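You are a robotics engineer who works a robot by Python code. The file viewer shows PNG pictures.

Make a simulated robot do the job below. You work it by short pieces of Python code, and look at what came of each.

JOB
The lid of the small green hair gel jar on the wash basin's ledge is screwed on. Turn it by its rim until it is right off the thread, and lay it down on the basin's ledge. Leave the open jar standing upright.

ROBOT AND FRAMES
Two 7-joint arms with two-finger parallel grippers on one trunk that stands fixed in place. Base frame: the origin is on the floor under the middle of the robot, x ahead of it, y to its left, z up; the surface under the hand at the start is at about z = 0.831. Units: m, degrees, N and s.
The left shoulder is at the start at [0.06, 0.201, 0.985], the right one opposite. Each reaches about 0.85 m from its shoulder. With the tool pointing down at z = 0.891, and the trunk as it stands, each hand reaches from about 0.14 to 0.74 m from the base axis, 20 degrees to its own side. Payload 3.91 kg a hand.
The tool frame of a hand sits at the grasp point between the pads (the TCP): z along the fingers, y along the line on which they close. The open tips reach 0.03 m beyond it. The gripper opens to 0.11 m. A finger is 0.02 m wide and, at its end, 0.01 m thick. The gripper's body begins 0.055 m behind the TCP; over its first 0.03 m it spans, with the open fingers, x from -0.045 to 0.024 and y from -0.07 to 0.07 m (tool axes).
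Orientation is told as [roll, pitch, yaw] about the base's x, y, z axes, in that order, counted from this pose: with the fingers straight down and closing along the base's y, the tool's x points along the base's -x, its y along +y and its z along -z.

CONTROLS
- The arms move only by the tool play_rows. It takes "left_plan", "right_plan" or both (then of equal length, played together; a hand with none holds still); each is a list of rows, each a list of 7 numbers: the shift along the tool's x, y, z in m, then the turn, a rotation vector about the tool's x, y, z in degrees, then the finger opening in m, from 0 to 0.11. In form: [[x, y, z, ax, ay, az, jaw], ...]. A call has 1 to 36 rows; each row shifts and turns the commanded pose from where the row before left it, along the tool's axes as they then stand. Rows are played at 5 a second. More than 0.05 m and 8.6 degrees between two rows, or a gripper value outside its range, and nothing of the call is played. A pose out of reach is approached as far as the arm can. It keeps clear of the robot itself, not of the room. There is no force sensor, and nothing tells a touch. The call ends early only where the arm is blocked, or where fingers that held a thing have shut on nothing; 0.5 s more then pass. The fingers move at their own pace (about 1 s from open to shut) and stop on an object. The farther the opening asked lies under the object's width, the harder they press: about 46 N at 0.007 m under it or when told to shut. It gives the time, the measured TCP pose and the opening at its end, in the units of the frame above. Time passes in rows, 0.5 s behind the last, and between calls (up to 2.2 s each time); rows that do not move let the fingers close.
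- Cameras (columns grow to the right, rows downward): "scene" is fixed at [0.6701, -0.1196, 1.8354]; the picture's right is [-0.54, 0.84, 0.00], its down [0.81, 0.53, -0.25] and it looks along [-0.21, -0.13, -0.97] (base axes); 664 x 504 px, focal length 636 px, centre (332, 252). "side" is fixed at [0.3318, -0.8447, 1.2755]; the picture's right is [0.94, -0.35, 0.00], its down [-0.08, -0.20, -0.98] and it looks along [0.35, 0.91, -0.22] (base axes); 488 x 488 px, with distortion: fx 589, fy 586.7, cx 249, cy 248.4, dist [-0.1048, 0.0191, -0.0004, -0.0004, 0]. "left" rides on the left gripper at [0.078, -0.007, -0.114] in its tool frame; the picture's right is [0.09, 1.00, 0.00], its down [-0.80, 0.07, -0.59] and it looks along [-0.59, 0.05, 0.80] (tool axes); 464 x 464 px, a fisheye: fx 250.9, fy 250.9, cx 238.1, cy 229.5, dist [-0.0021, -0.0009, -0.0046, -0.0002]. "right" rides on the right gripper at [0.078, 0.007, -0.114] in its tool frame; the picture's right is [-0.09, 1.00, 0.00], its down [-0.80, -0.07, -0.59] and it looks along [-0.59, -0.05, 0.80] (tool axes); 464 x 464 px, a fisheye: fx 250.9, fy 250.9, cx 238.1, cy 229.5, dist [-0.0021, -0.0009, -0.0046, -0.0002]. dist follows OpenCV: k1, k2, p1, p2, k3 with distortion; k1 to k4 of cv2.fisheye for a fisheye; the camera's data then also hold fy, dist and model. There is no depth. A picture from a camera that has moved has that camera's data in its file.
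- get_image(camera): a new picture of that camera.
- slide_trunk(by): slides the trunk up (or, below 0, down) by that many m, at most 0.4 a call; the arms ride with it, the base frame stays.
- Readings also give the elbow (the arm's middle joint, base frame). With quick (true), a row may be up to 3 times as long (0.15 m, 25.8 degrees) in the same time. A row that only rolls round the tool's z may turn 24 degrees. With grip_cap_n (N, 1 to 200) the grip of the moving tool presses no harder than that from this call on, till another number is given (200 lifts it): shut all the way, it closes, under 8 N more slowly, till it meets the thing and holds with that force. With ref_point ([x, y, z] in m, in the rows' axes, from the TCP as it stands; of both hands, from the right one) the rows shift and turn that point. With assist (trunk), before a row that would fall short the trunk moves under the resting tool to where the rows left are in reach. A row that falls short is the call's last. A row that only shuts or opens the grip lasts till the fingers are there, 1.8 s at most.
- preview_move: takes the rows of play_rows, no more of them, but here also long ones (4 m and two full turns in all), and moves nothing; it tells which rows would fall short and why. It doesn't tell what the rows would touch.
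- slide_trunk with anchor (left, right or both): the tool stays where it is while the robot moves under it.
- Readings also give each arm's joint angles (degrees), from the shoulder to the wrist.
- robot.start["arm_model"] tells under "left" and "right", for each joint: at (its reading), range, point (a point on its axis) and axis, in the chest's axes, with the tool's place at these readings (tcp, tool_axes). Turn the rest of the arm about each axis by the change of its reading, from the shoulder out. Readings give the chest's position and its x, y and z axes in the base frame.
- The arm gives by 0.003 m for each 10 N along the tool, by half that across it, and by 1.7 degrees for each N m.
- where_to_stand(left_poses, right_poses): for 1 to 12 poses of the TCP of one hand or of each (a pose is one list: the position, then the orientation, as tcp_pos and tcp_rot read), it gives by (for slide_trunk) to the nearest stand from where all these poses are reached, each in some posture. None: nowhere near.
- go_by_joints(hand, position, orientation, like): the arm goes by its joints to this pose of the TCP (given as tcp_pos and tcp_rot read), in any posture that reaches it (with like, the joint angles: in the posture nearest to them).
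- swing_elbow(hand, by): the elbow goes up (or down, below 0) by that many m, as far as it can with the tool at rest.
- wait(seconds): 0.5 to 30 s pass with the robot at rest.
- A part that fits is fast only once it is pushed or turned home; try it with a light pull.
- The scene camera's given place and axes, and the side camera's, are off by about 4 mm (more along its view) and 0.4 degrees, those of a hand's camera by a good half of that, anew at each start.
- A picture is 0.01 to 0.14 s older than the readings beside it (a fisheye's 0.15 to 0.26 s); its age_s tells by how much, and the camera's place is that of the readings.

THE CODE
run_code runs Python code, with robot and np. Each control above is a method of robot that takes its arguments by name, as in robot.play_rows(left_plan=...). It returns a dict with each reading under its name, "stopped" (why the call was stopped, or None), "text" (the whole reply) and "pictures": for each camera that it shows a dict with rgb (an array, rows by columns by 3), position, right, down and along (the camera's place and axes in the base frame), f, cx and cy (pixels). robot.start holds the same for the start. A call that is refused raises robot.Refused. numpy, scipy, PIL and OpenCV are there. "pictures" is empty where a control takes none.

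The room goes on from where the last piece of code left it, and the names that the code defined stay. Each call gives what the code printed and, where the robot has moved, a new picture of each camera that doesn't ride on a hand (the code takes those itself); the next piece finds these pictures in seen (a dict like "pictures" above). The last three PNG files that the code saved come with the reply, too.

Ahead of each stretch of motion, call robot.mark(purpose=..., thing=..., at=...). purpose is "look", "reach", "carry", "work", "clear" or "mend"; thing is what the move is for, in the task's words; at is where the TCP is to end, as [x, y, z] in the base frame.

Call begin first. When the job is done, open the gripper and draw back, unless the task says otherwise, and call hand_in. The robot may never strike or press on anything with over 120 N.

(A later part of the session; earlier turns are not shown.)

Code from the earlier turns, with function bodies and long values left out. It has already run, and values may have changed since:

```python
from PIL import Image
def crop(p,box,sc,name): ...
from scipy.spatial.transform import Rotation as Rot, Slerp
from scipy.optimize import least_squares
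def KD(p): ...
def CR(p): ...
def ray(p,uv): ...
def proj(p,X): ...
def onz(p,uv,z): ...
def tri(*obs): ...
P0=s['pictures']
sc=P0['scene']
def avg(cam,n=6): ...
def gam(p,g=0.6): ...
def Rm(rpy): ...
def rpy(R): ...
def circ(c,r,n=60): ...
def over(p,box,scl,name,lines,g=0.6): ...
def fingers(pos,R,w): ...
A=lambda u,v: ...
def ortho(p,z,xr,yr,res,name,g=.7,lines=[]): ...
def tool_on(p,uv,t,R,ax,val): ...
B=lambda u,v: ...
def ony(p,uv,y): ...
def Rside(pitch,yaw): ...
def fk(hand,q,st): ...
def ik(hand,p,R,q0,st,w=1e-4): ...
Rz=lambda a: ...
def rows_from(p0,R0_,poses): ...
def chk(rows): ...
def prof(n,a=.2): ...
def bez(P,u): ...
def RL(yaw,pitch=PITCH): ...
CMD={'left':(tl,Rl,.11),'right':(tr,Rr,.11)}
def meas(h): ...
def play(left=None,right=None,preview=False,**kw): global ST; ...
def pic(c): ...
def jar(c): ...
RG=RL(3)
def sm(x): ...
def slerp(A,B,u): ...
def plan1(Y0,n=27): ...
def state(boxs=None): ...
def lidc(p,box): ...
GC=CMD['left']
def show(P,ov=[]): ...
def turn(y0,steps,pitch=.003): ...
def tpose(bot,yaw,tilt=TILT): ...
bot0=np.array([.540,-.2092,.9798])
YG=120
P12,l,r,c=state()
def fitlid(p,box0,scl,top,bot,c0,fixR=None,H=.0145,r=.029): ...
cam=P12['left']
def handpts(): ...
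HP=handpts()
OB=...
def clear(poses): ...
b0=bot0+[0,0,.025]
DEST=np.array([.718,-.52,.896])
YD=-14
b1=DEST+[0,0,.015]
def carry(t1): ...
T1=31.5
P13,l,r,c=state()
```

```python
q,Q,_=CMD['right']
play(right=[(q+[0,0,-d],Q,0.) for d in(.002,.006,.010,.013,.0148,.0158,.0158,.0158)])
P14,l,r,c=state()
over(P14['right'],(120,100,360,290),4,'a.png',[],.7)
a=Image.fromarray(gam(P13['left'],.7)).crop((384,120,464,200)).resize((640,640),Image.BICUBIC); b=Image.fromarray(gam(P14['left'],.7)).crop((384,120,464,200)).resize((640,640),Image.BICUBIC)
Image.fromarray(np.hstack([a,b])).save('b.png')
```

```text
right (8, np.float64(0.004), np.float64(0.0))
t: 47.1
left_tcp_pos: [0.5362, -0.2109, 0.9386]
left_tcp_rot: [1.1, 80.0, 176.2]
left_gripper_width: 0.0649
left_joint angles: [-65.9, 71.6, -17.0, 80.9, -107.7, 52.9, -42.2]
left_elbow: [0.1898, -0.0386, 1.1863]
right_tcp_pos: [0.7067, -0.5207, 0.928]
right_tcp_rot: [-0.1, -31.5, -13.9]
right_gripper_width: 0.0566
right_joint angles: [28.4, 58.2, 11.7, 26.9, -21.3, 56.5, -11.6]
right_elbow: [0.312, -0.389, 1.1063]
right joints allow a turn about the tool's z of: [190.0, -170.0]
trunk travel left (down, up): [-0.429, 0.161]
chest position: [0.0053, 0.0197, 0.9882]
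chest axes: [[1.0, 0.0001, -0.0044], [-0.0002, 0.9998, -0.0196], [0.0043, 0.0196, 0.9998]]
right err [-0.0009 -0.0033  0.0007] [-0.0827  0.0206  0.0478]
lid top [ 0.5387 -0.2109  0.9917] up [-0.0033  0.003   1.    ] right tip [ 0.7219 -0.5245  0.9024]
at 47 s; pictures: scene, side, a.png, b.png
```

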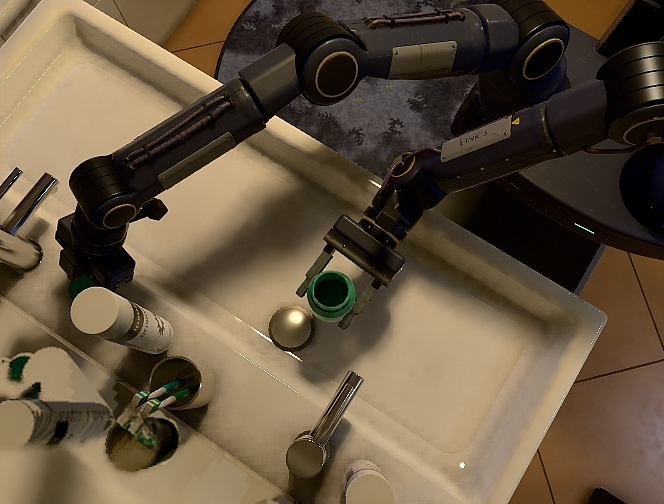

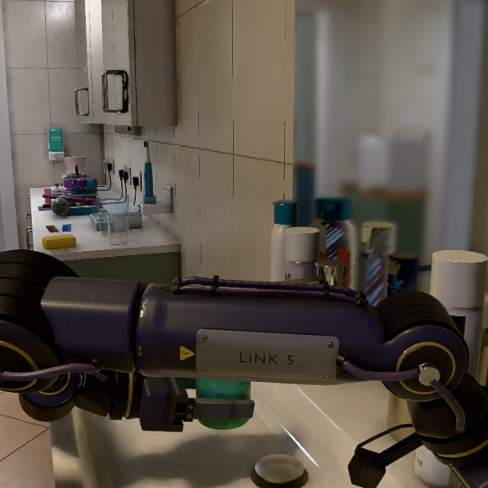

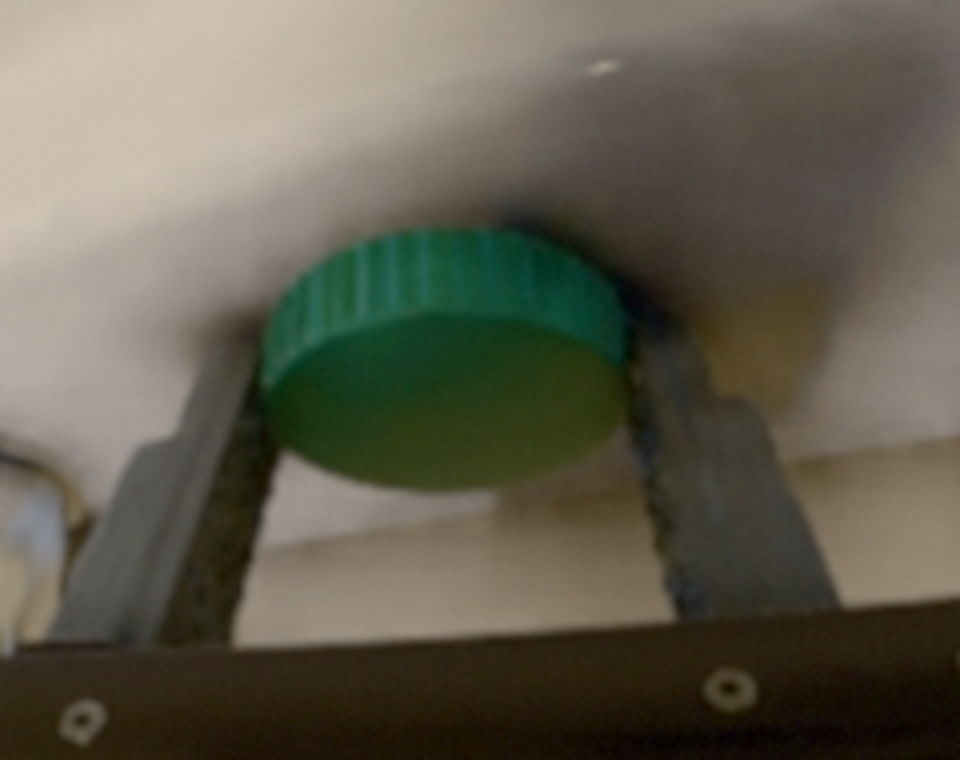

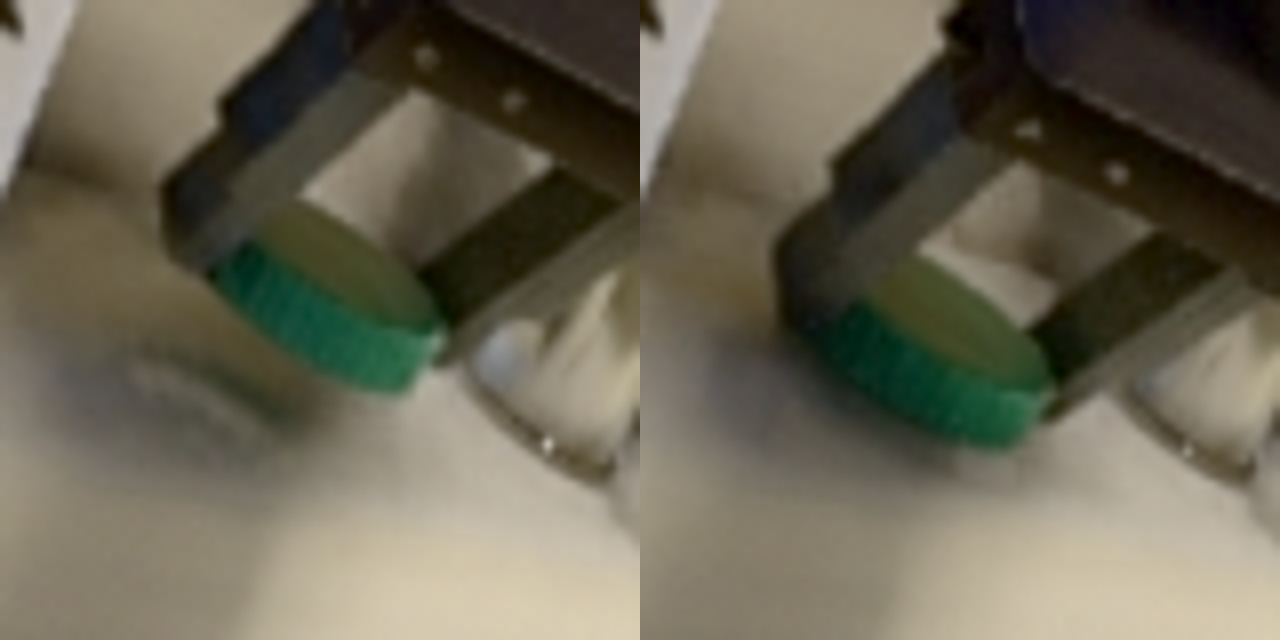

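```python
q,Q,_=CMD['right']; q1=q+[0,0,-.001]; qe=np.array([.57,-.49,1.04])
robot.mark(purpose='clear',thing='lid of the hair gel jar',at=list(map(float,qe)))
ret=[(bez([q1,q1+[-.012,.003,.05],q1+[-.06,.015,.095],qe],u),Q,.076) for u in prof(11,.4)]
print(clear(ret))
play(right=[(q1,Q,0.),(q1,Q,0.),(q1,Q,.076)]+ret)
P15,l,r,c=state()
over(P15['right'],(0,0,464,320),2.6,'a.png',[],.7)
over(P15['left'],(0,0,464,320),2.6,'b.png',[],.7)
```

```text
{'deo': 0.036, 'cup': 0.119, 'tap2': 0.045, 'sp2': 0.058, 'lev2': 0.07, 'tap': 0.31, 'sp': 0.309, 'lev': 0.307, 'xmax': np.float64(0.743)}
right (14, np.float64(0.0302), np.float64(0.0))
t: 50.6
left_tcp_pos: [0.5362, -0.2109, 0.9386]
left_tcp_rot: [1.1, 80.0, 176.2]
left_gripper_width: 0.0649
left_joint angles: [-65.8, 71.6, -17.0, 80.8, -107.7, 52.8, -42.3]
left_elbow: [0.1898, -0.0386, 1.1863]
right_tcp_pos: [0.5696, -0.4912, 1.0392]
right_tcp_rot: [-0.2, -31.6, -13.9]
right_gripper_width: 0.0766
right_joint angles: [33.0, 23.5, 10.8, 68.1, -16.8, 49.9, -9.7]
right_elbow: [0.1721, -0.3779, 1.2512]
right joints allow a turn about the tool's z of: [190.0, -180.0]
trunk travel left (down, up): [-0.429, 0.161]
chest position: [0.0035, 0.019, 0.9874]
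chest axes: [[1.0, 0.0001, -0.0037], [-0.0002, 0.9998, -0.0198], [0.0037, 0.0198, 0.9998]]
right err [-0.0004 -0.0012 -0.0008] [-0.1895 -0.056  -0.0046]
lid top [ 0.5387 -0.2109  0.9917] up [-0.0033  0.003   1.    ] right tip [ 0.5848 -0.4951  1.0136]
at 51 s; pictures: scene, side, a.png, b.png
```

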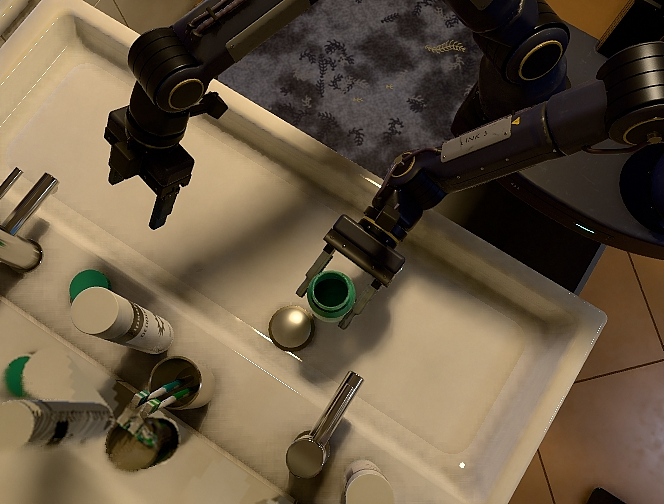

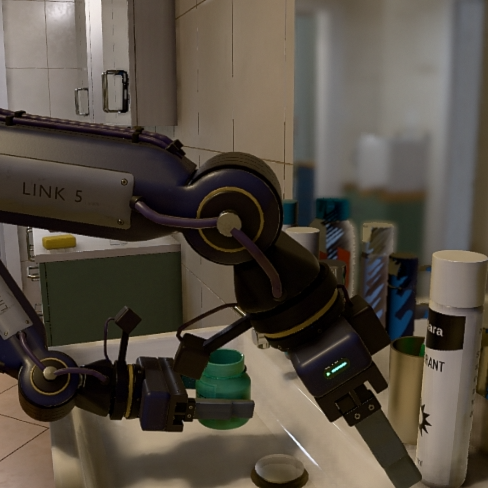

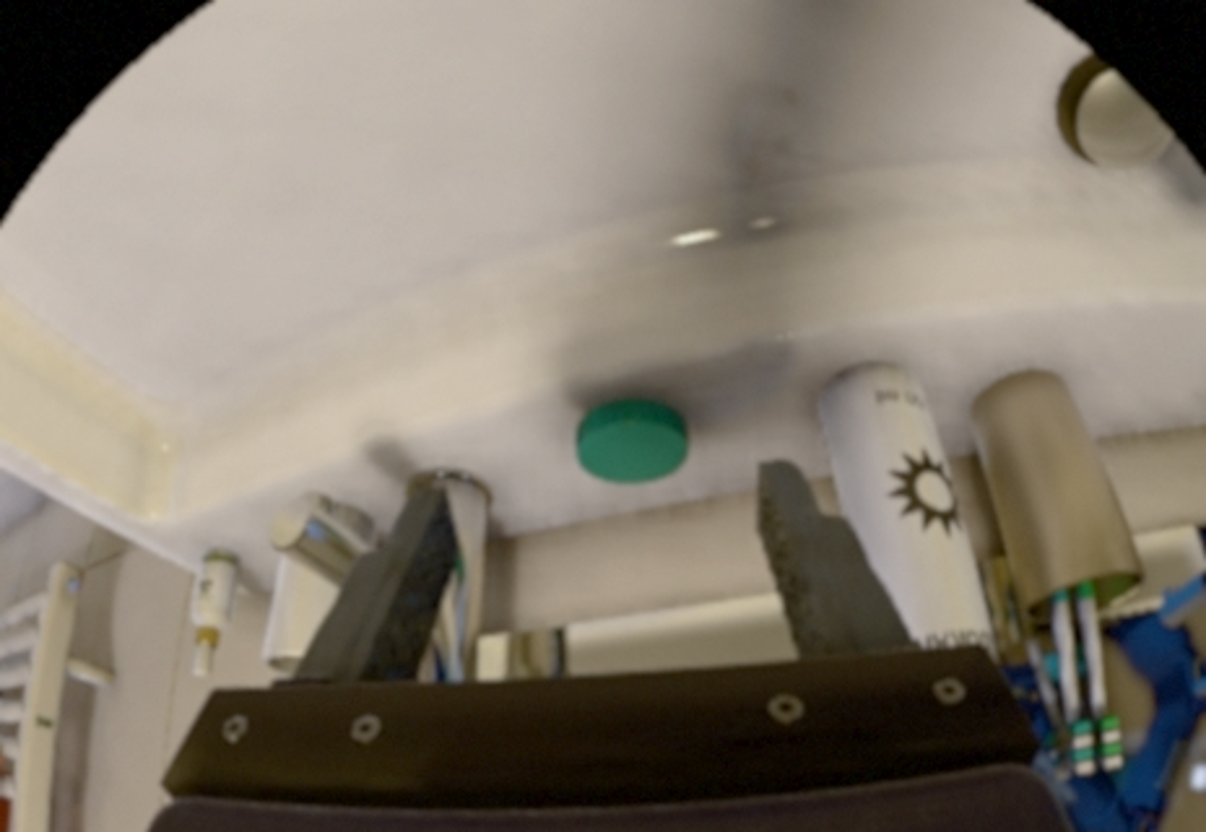

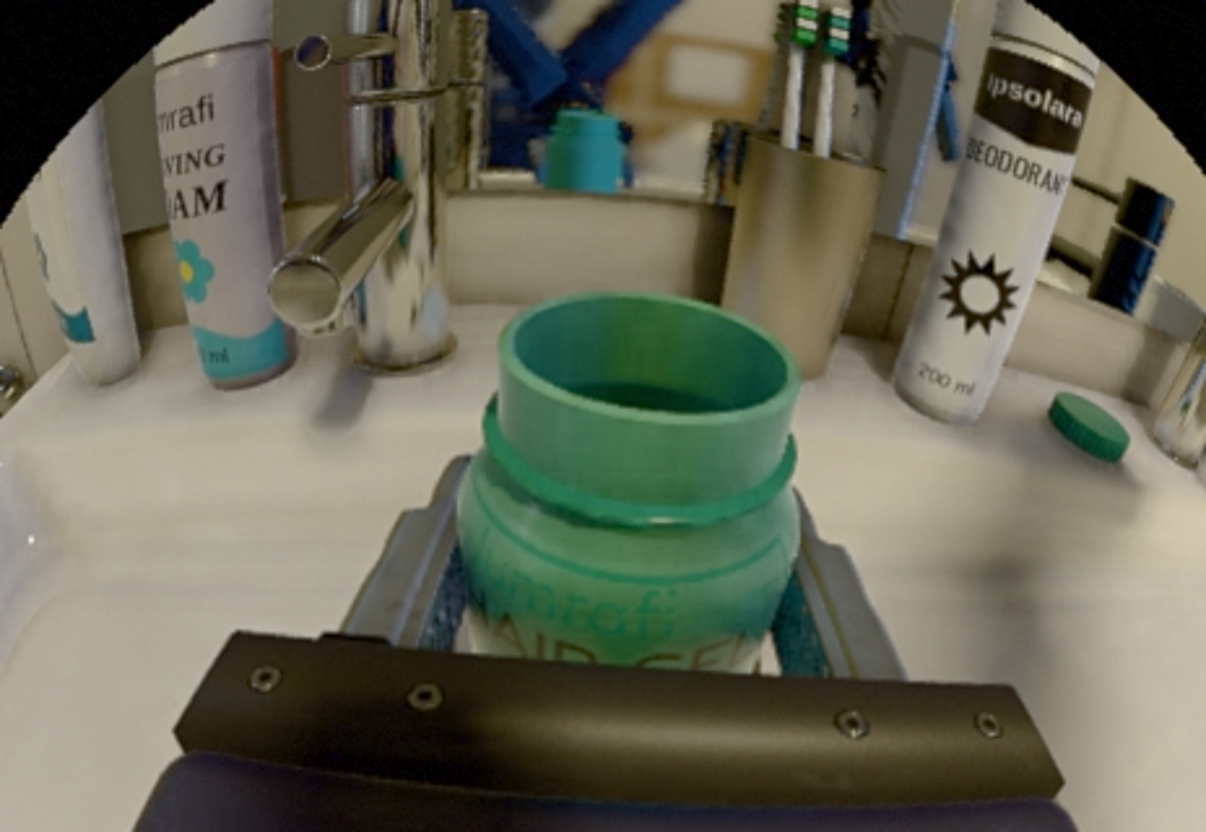

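```python
p0,Rq,_=CMD['left']; pd=np.array([.706,-.2075,GC[0][2]-.0004]); ph=pd+[0,0,.005]
L=[(bez([p0,p0+[.06,-.004,0],pd+[-.03,-.002,.013],pd+[0,0,.012],ph],u),slerp(Rq,RG,sm(u/.45)),0.) for u in prof(17,.35)]+[(pd+[0,0,d],RG,0.) for d in(.003,.001,0,0,0)]
print(clear(L))
robot.mark(purpose='carry',thing='open hair gel jar',at=list(map(float,pd)))
play(left=L)
P16,l,r,c=state()
over(P16['left'],(0,0,464,320),2.6,'a.png',[],.7)
over(P16['right'],(330,60,464,230),6,'b.png',[],.7)
over(P16['scene'],(180,300,400,480),5,'c.png',[],.6)
```

```text
{'deo': 0.116, 'cup': 0.019, 'tap2': 0.357, 'sp2': 0.358, 'lev2': 0.371, 'tap': 0.009, 'sp': 0.02, 'lev': 0.067, 'xmax': np.float64(0.74)}
left (22, np.float64(0.0217), np.float64(2.2))
t: 55.1
left_tcp_pos: [0.7046, -0.2082, 0.9279]
left_tcp_rot: [-0.4, 79.7, -177.4]
left_gripper_width: 0.0649
left_joint angles: [-47.0, 90.8, -15.5, 33.9, -93.5, 47.0, -72.9]
left_elbow: [0.2892, -0.0315, 1.0665]
right_tcp_pos: [0.57, -0.4912, 1.0393]
right_tcp_rot: [-0.2, -31.6, -13.9]
right_gripper_width: 0.0766
right_joint angles: [33.1, 23.5, 10.8, 68.1, -16.8, 50.0, -9.7]
right_elbow: [0.1717, -0.3782, 1.2524]
left joints allow a turn about the tool's z of: [100.0, -240.0]
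trunk travel left (down, up): [-0.429, 0.161]
chest position: [0.004, 0.019, 0.9874]
chest axes: [[1.0, 0.0001, -0.0043], [-0.0002, 0.9998, -0.0197], [0.0043, 0.0197, 0.9998]]
left err [-0.0014 -0.0007  0.0011] [ 0.0558  0.3031 -0.0063]
lid top [ 0.7074 -0.2081  0.981 ] up [ 0.0018 -0.0018  1.    ] right tip [ 0.5852 -0.4951  1.0137]
at 55 s; pictures: scene, side, a.png, b.png, c.png
```

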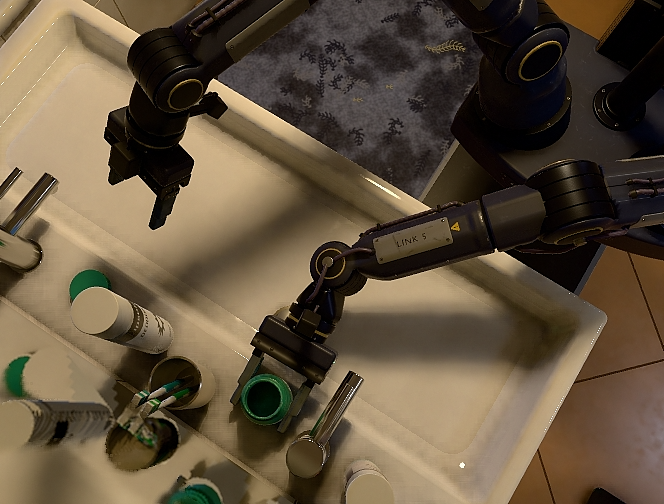

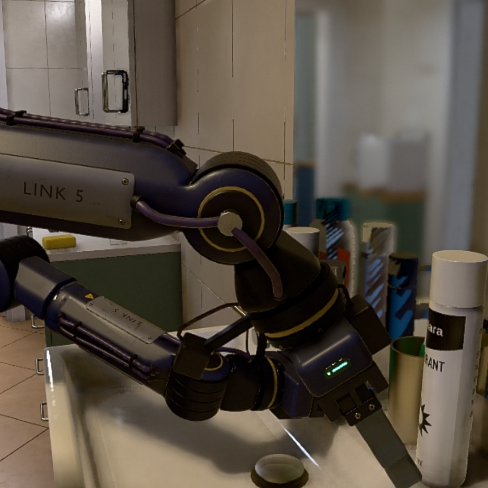

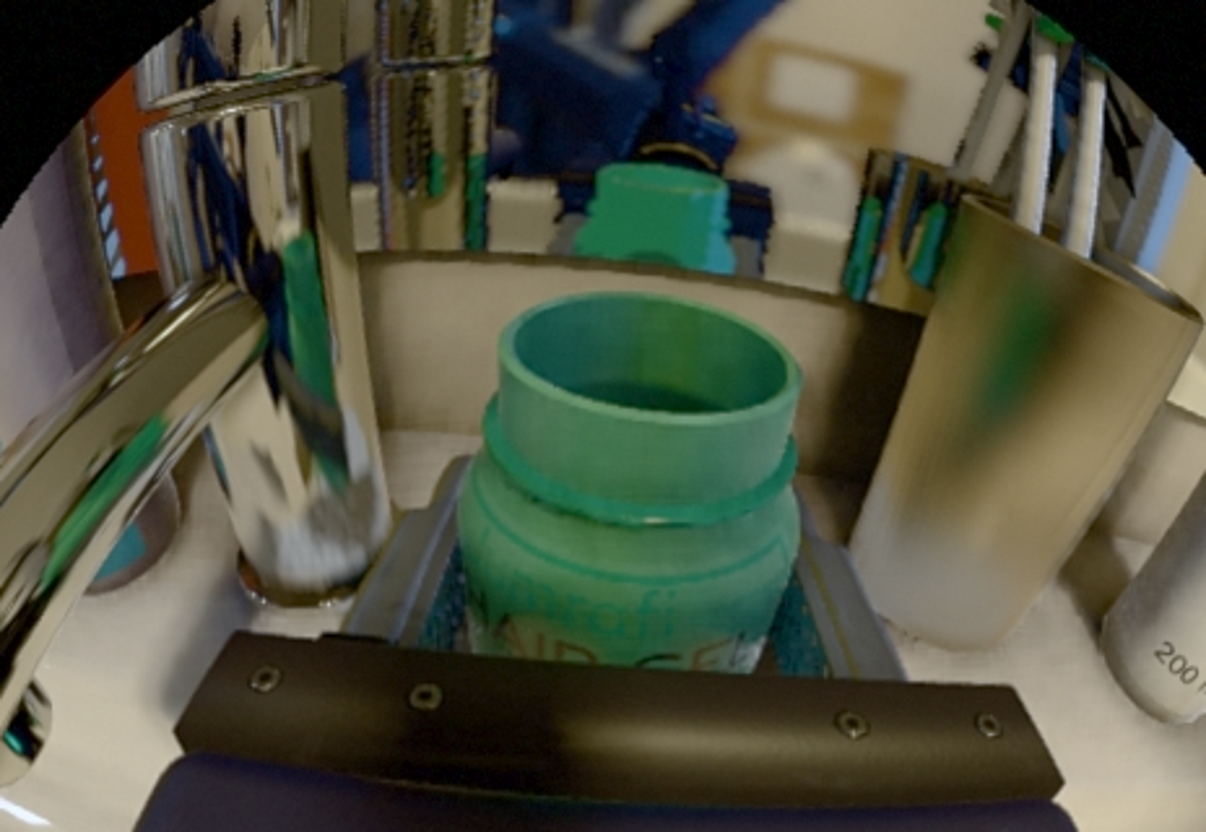

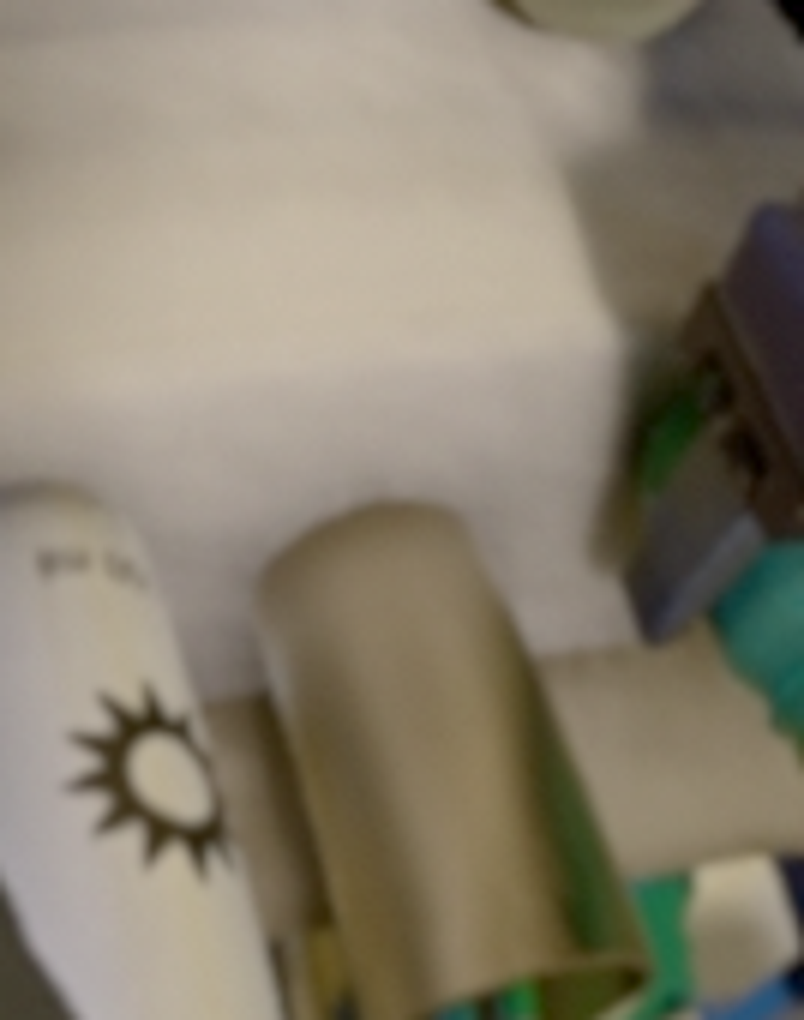

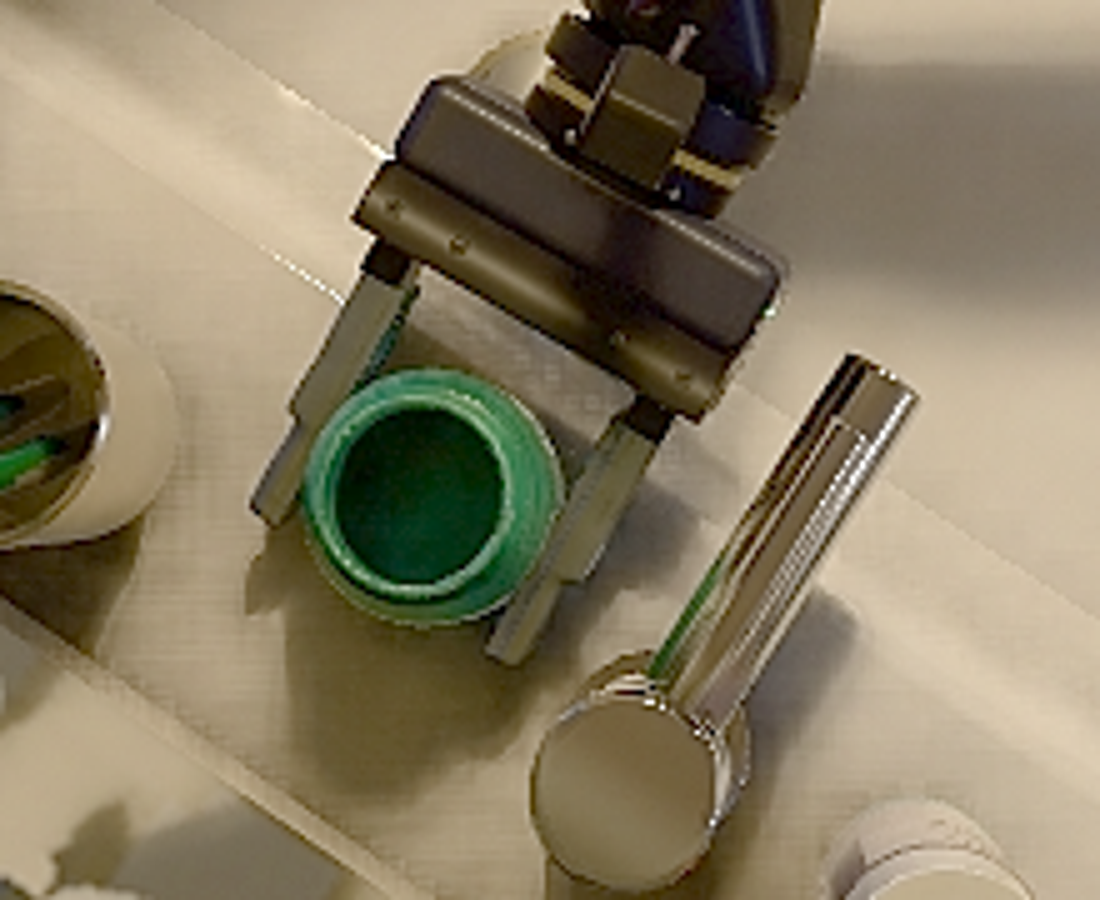

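```python
z=RG[:,2]; pe=pd-z*.17+[0,0,.02]
robot.mark(purpose='clear',thing='open hair gel jar',at=list(map(float,pe)))
play(left=[(pd,RG,.083)]+[(bez([pd,pd-z*.06,pd-z*.12,pe],u),RG,.083) for u in prof(12,.4)])
P17,l,r,c=state()
over(P17['left'],(0,0,464,320),2.6,'a.png',[],.7)
Image.fromarray(np.vstack([gam(P0['scene'],.7)[150:,:440],gam(P17['scene'],.7)[150:,:440]])).resize((792,1274),Image.BICUBIC).save('b.png')
over(P17['right'],(0,0,464,320),2.6,'c.png',[],.7)
```

```text
left (13, np.float64(0.0245), np.float64(0.0))
t: 58.6
left_tcp_pos: [0.5375, -0.2175, 0.9767]
left_tcp_rot: [-1.3, 80.0, -178.4]
left_gripper_width: 0.0828
left_joint angles: [-66.6, 71.5, -15.4, 72.4, -95.3, 58.9, -55.5]
left_elbow: [0.1879, -0.0369, 1.1866]
right_tcp_pos: [0.57, -0.4912, 1.0392]
right_tcp_rot: [-0.2, -31.6, -13.9]
right_gripper_width: 0.0766
right_joint angles: [33.0, 23.6, 10.8, 67.9, -16.8, 50.0, -9.7]
right_elbow: [0.1743, -0.3756, 1.2505]
left joints allow a turn about the tool's z of: [120.0, -230.0]
trunk travel left (down, up): [-0.429, 0.161]
chest position: [0.0035, 0.019, 0.987]
chest axes: [[1.0, 0.0001, -0.0038], [-0.0002, 0.9998, -0.0197], [0.0038, 0.0197, 0.9998]]
left err [-0.0013 -0.0012  0.0004] [ 0.2256  0.0091 -0.1197]
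lid top [ 0.54   -0.2176  1.0298] up [-0.0033 -0.0047  1.    ] right tip [ 0.5852 -0.4951  1.0136]
at 59 s; pictures: scene, side, a.png, b.png, c.png
```

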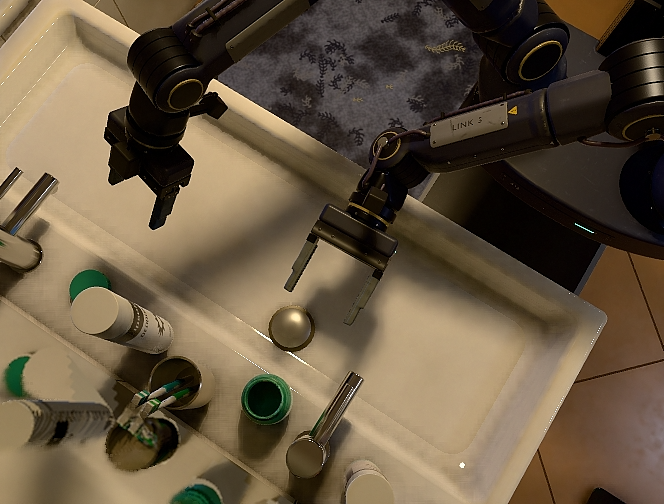

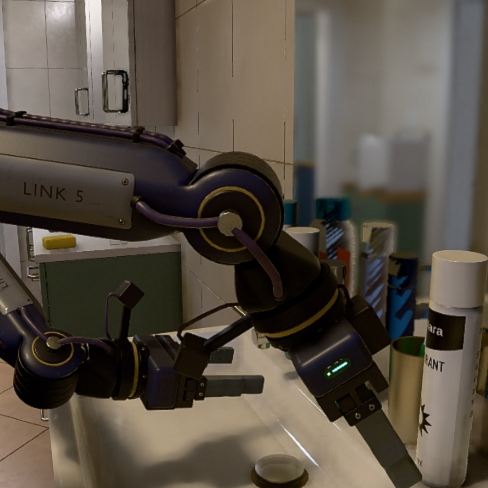

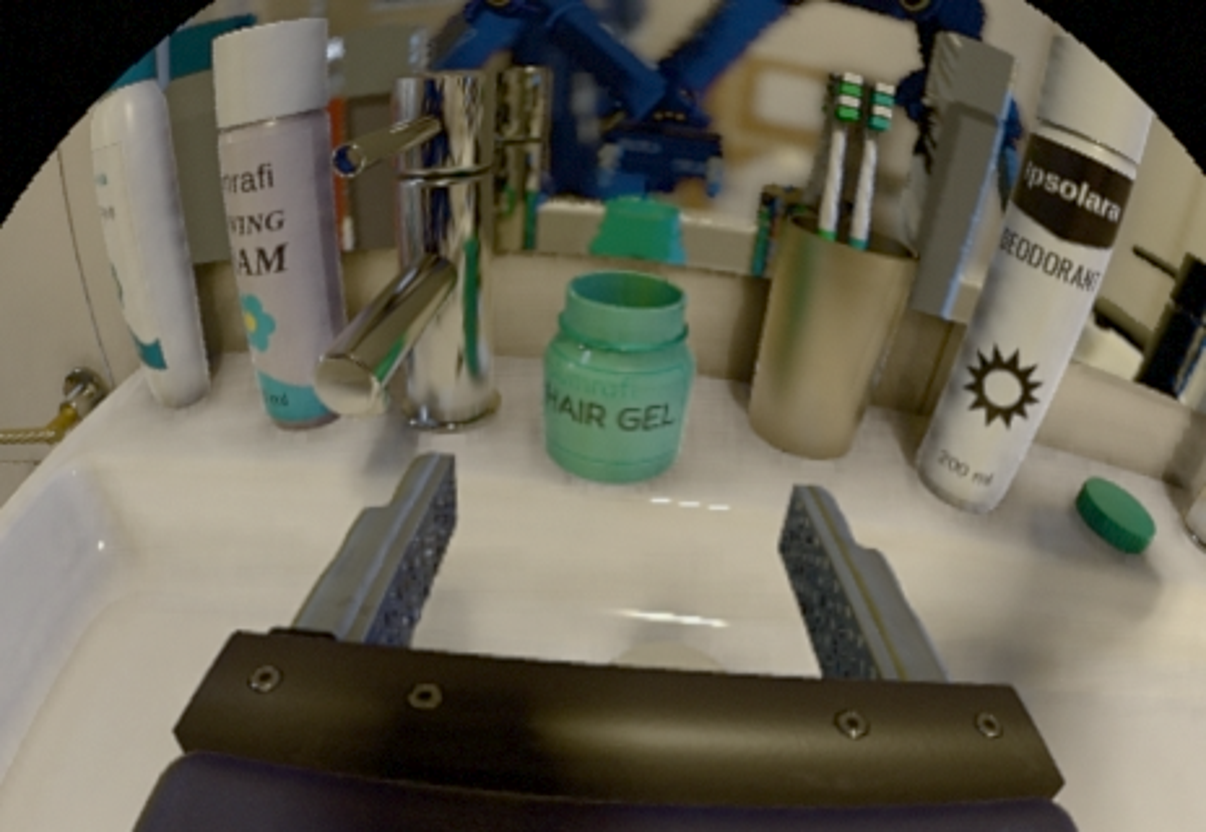

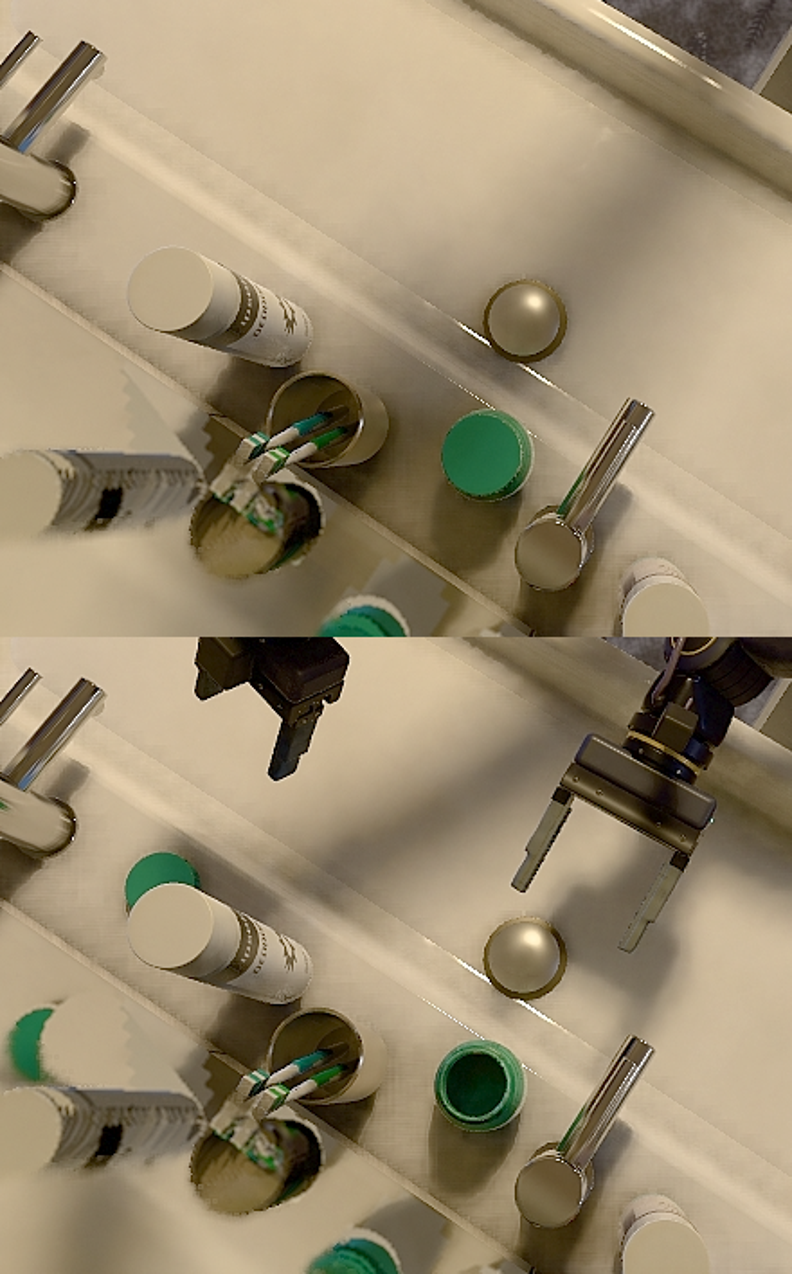

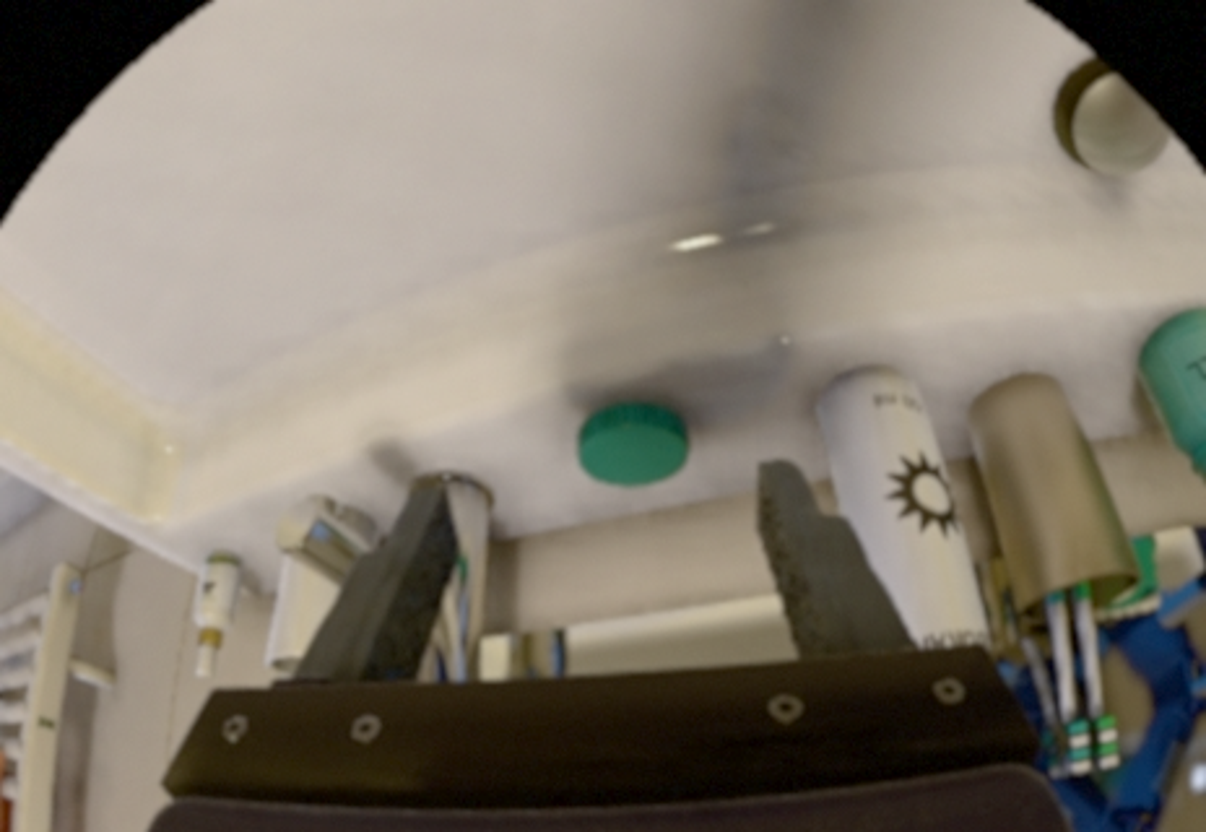

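Request:
hand_in()

```text
Handed in.
```

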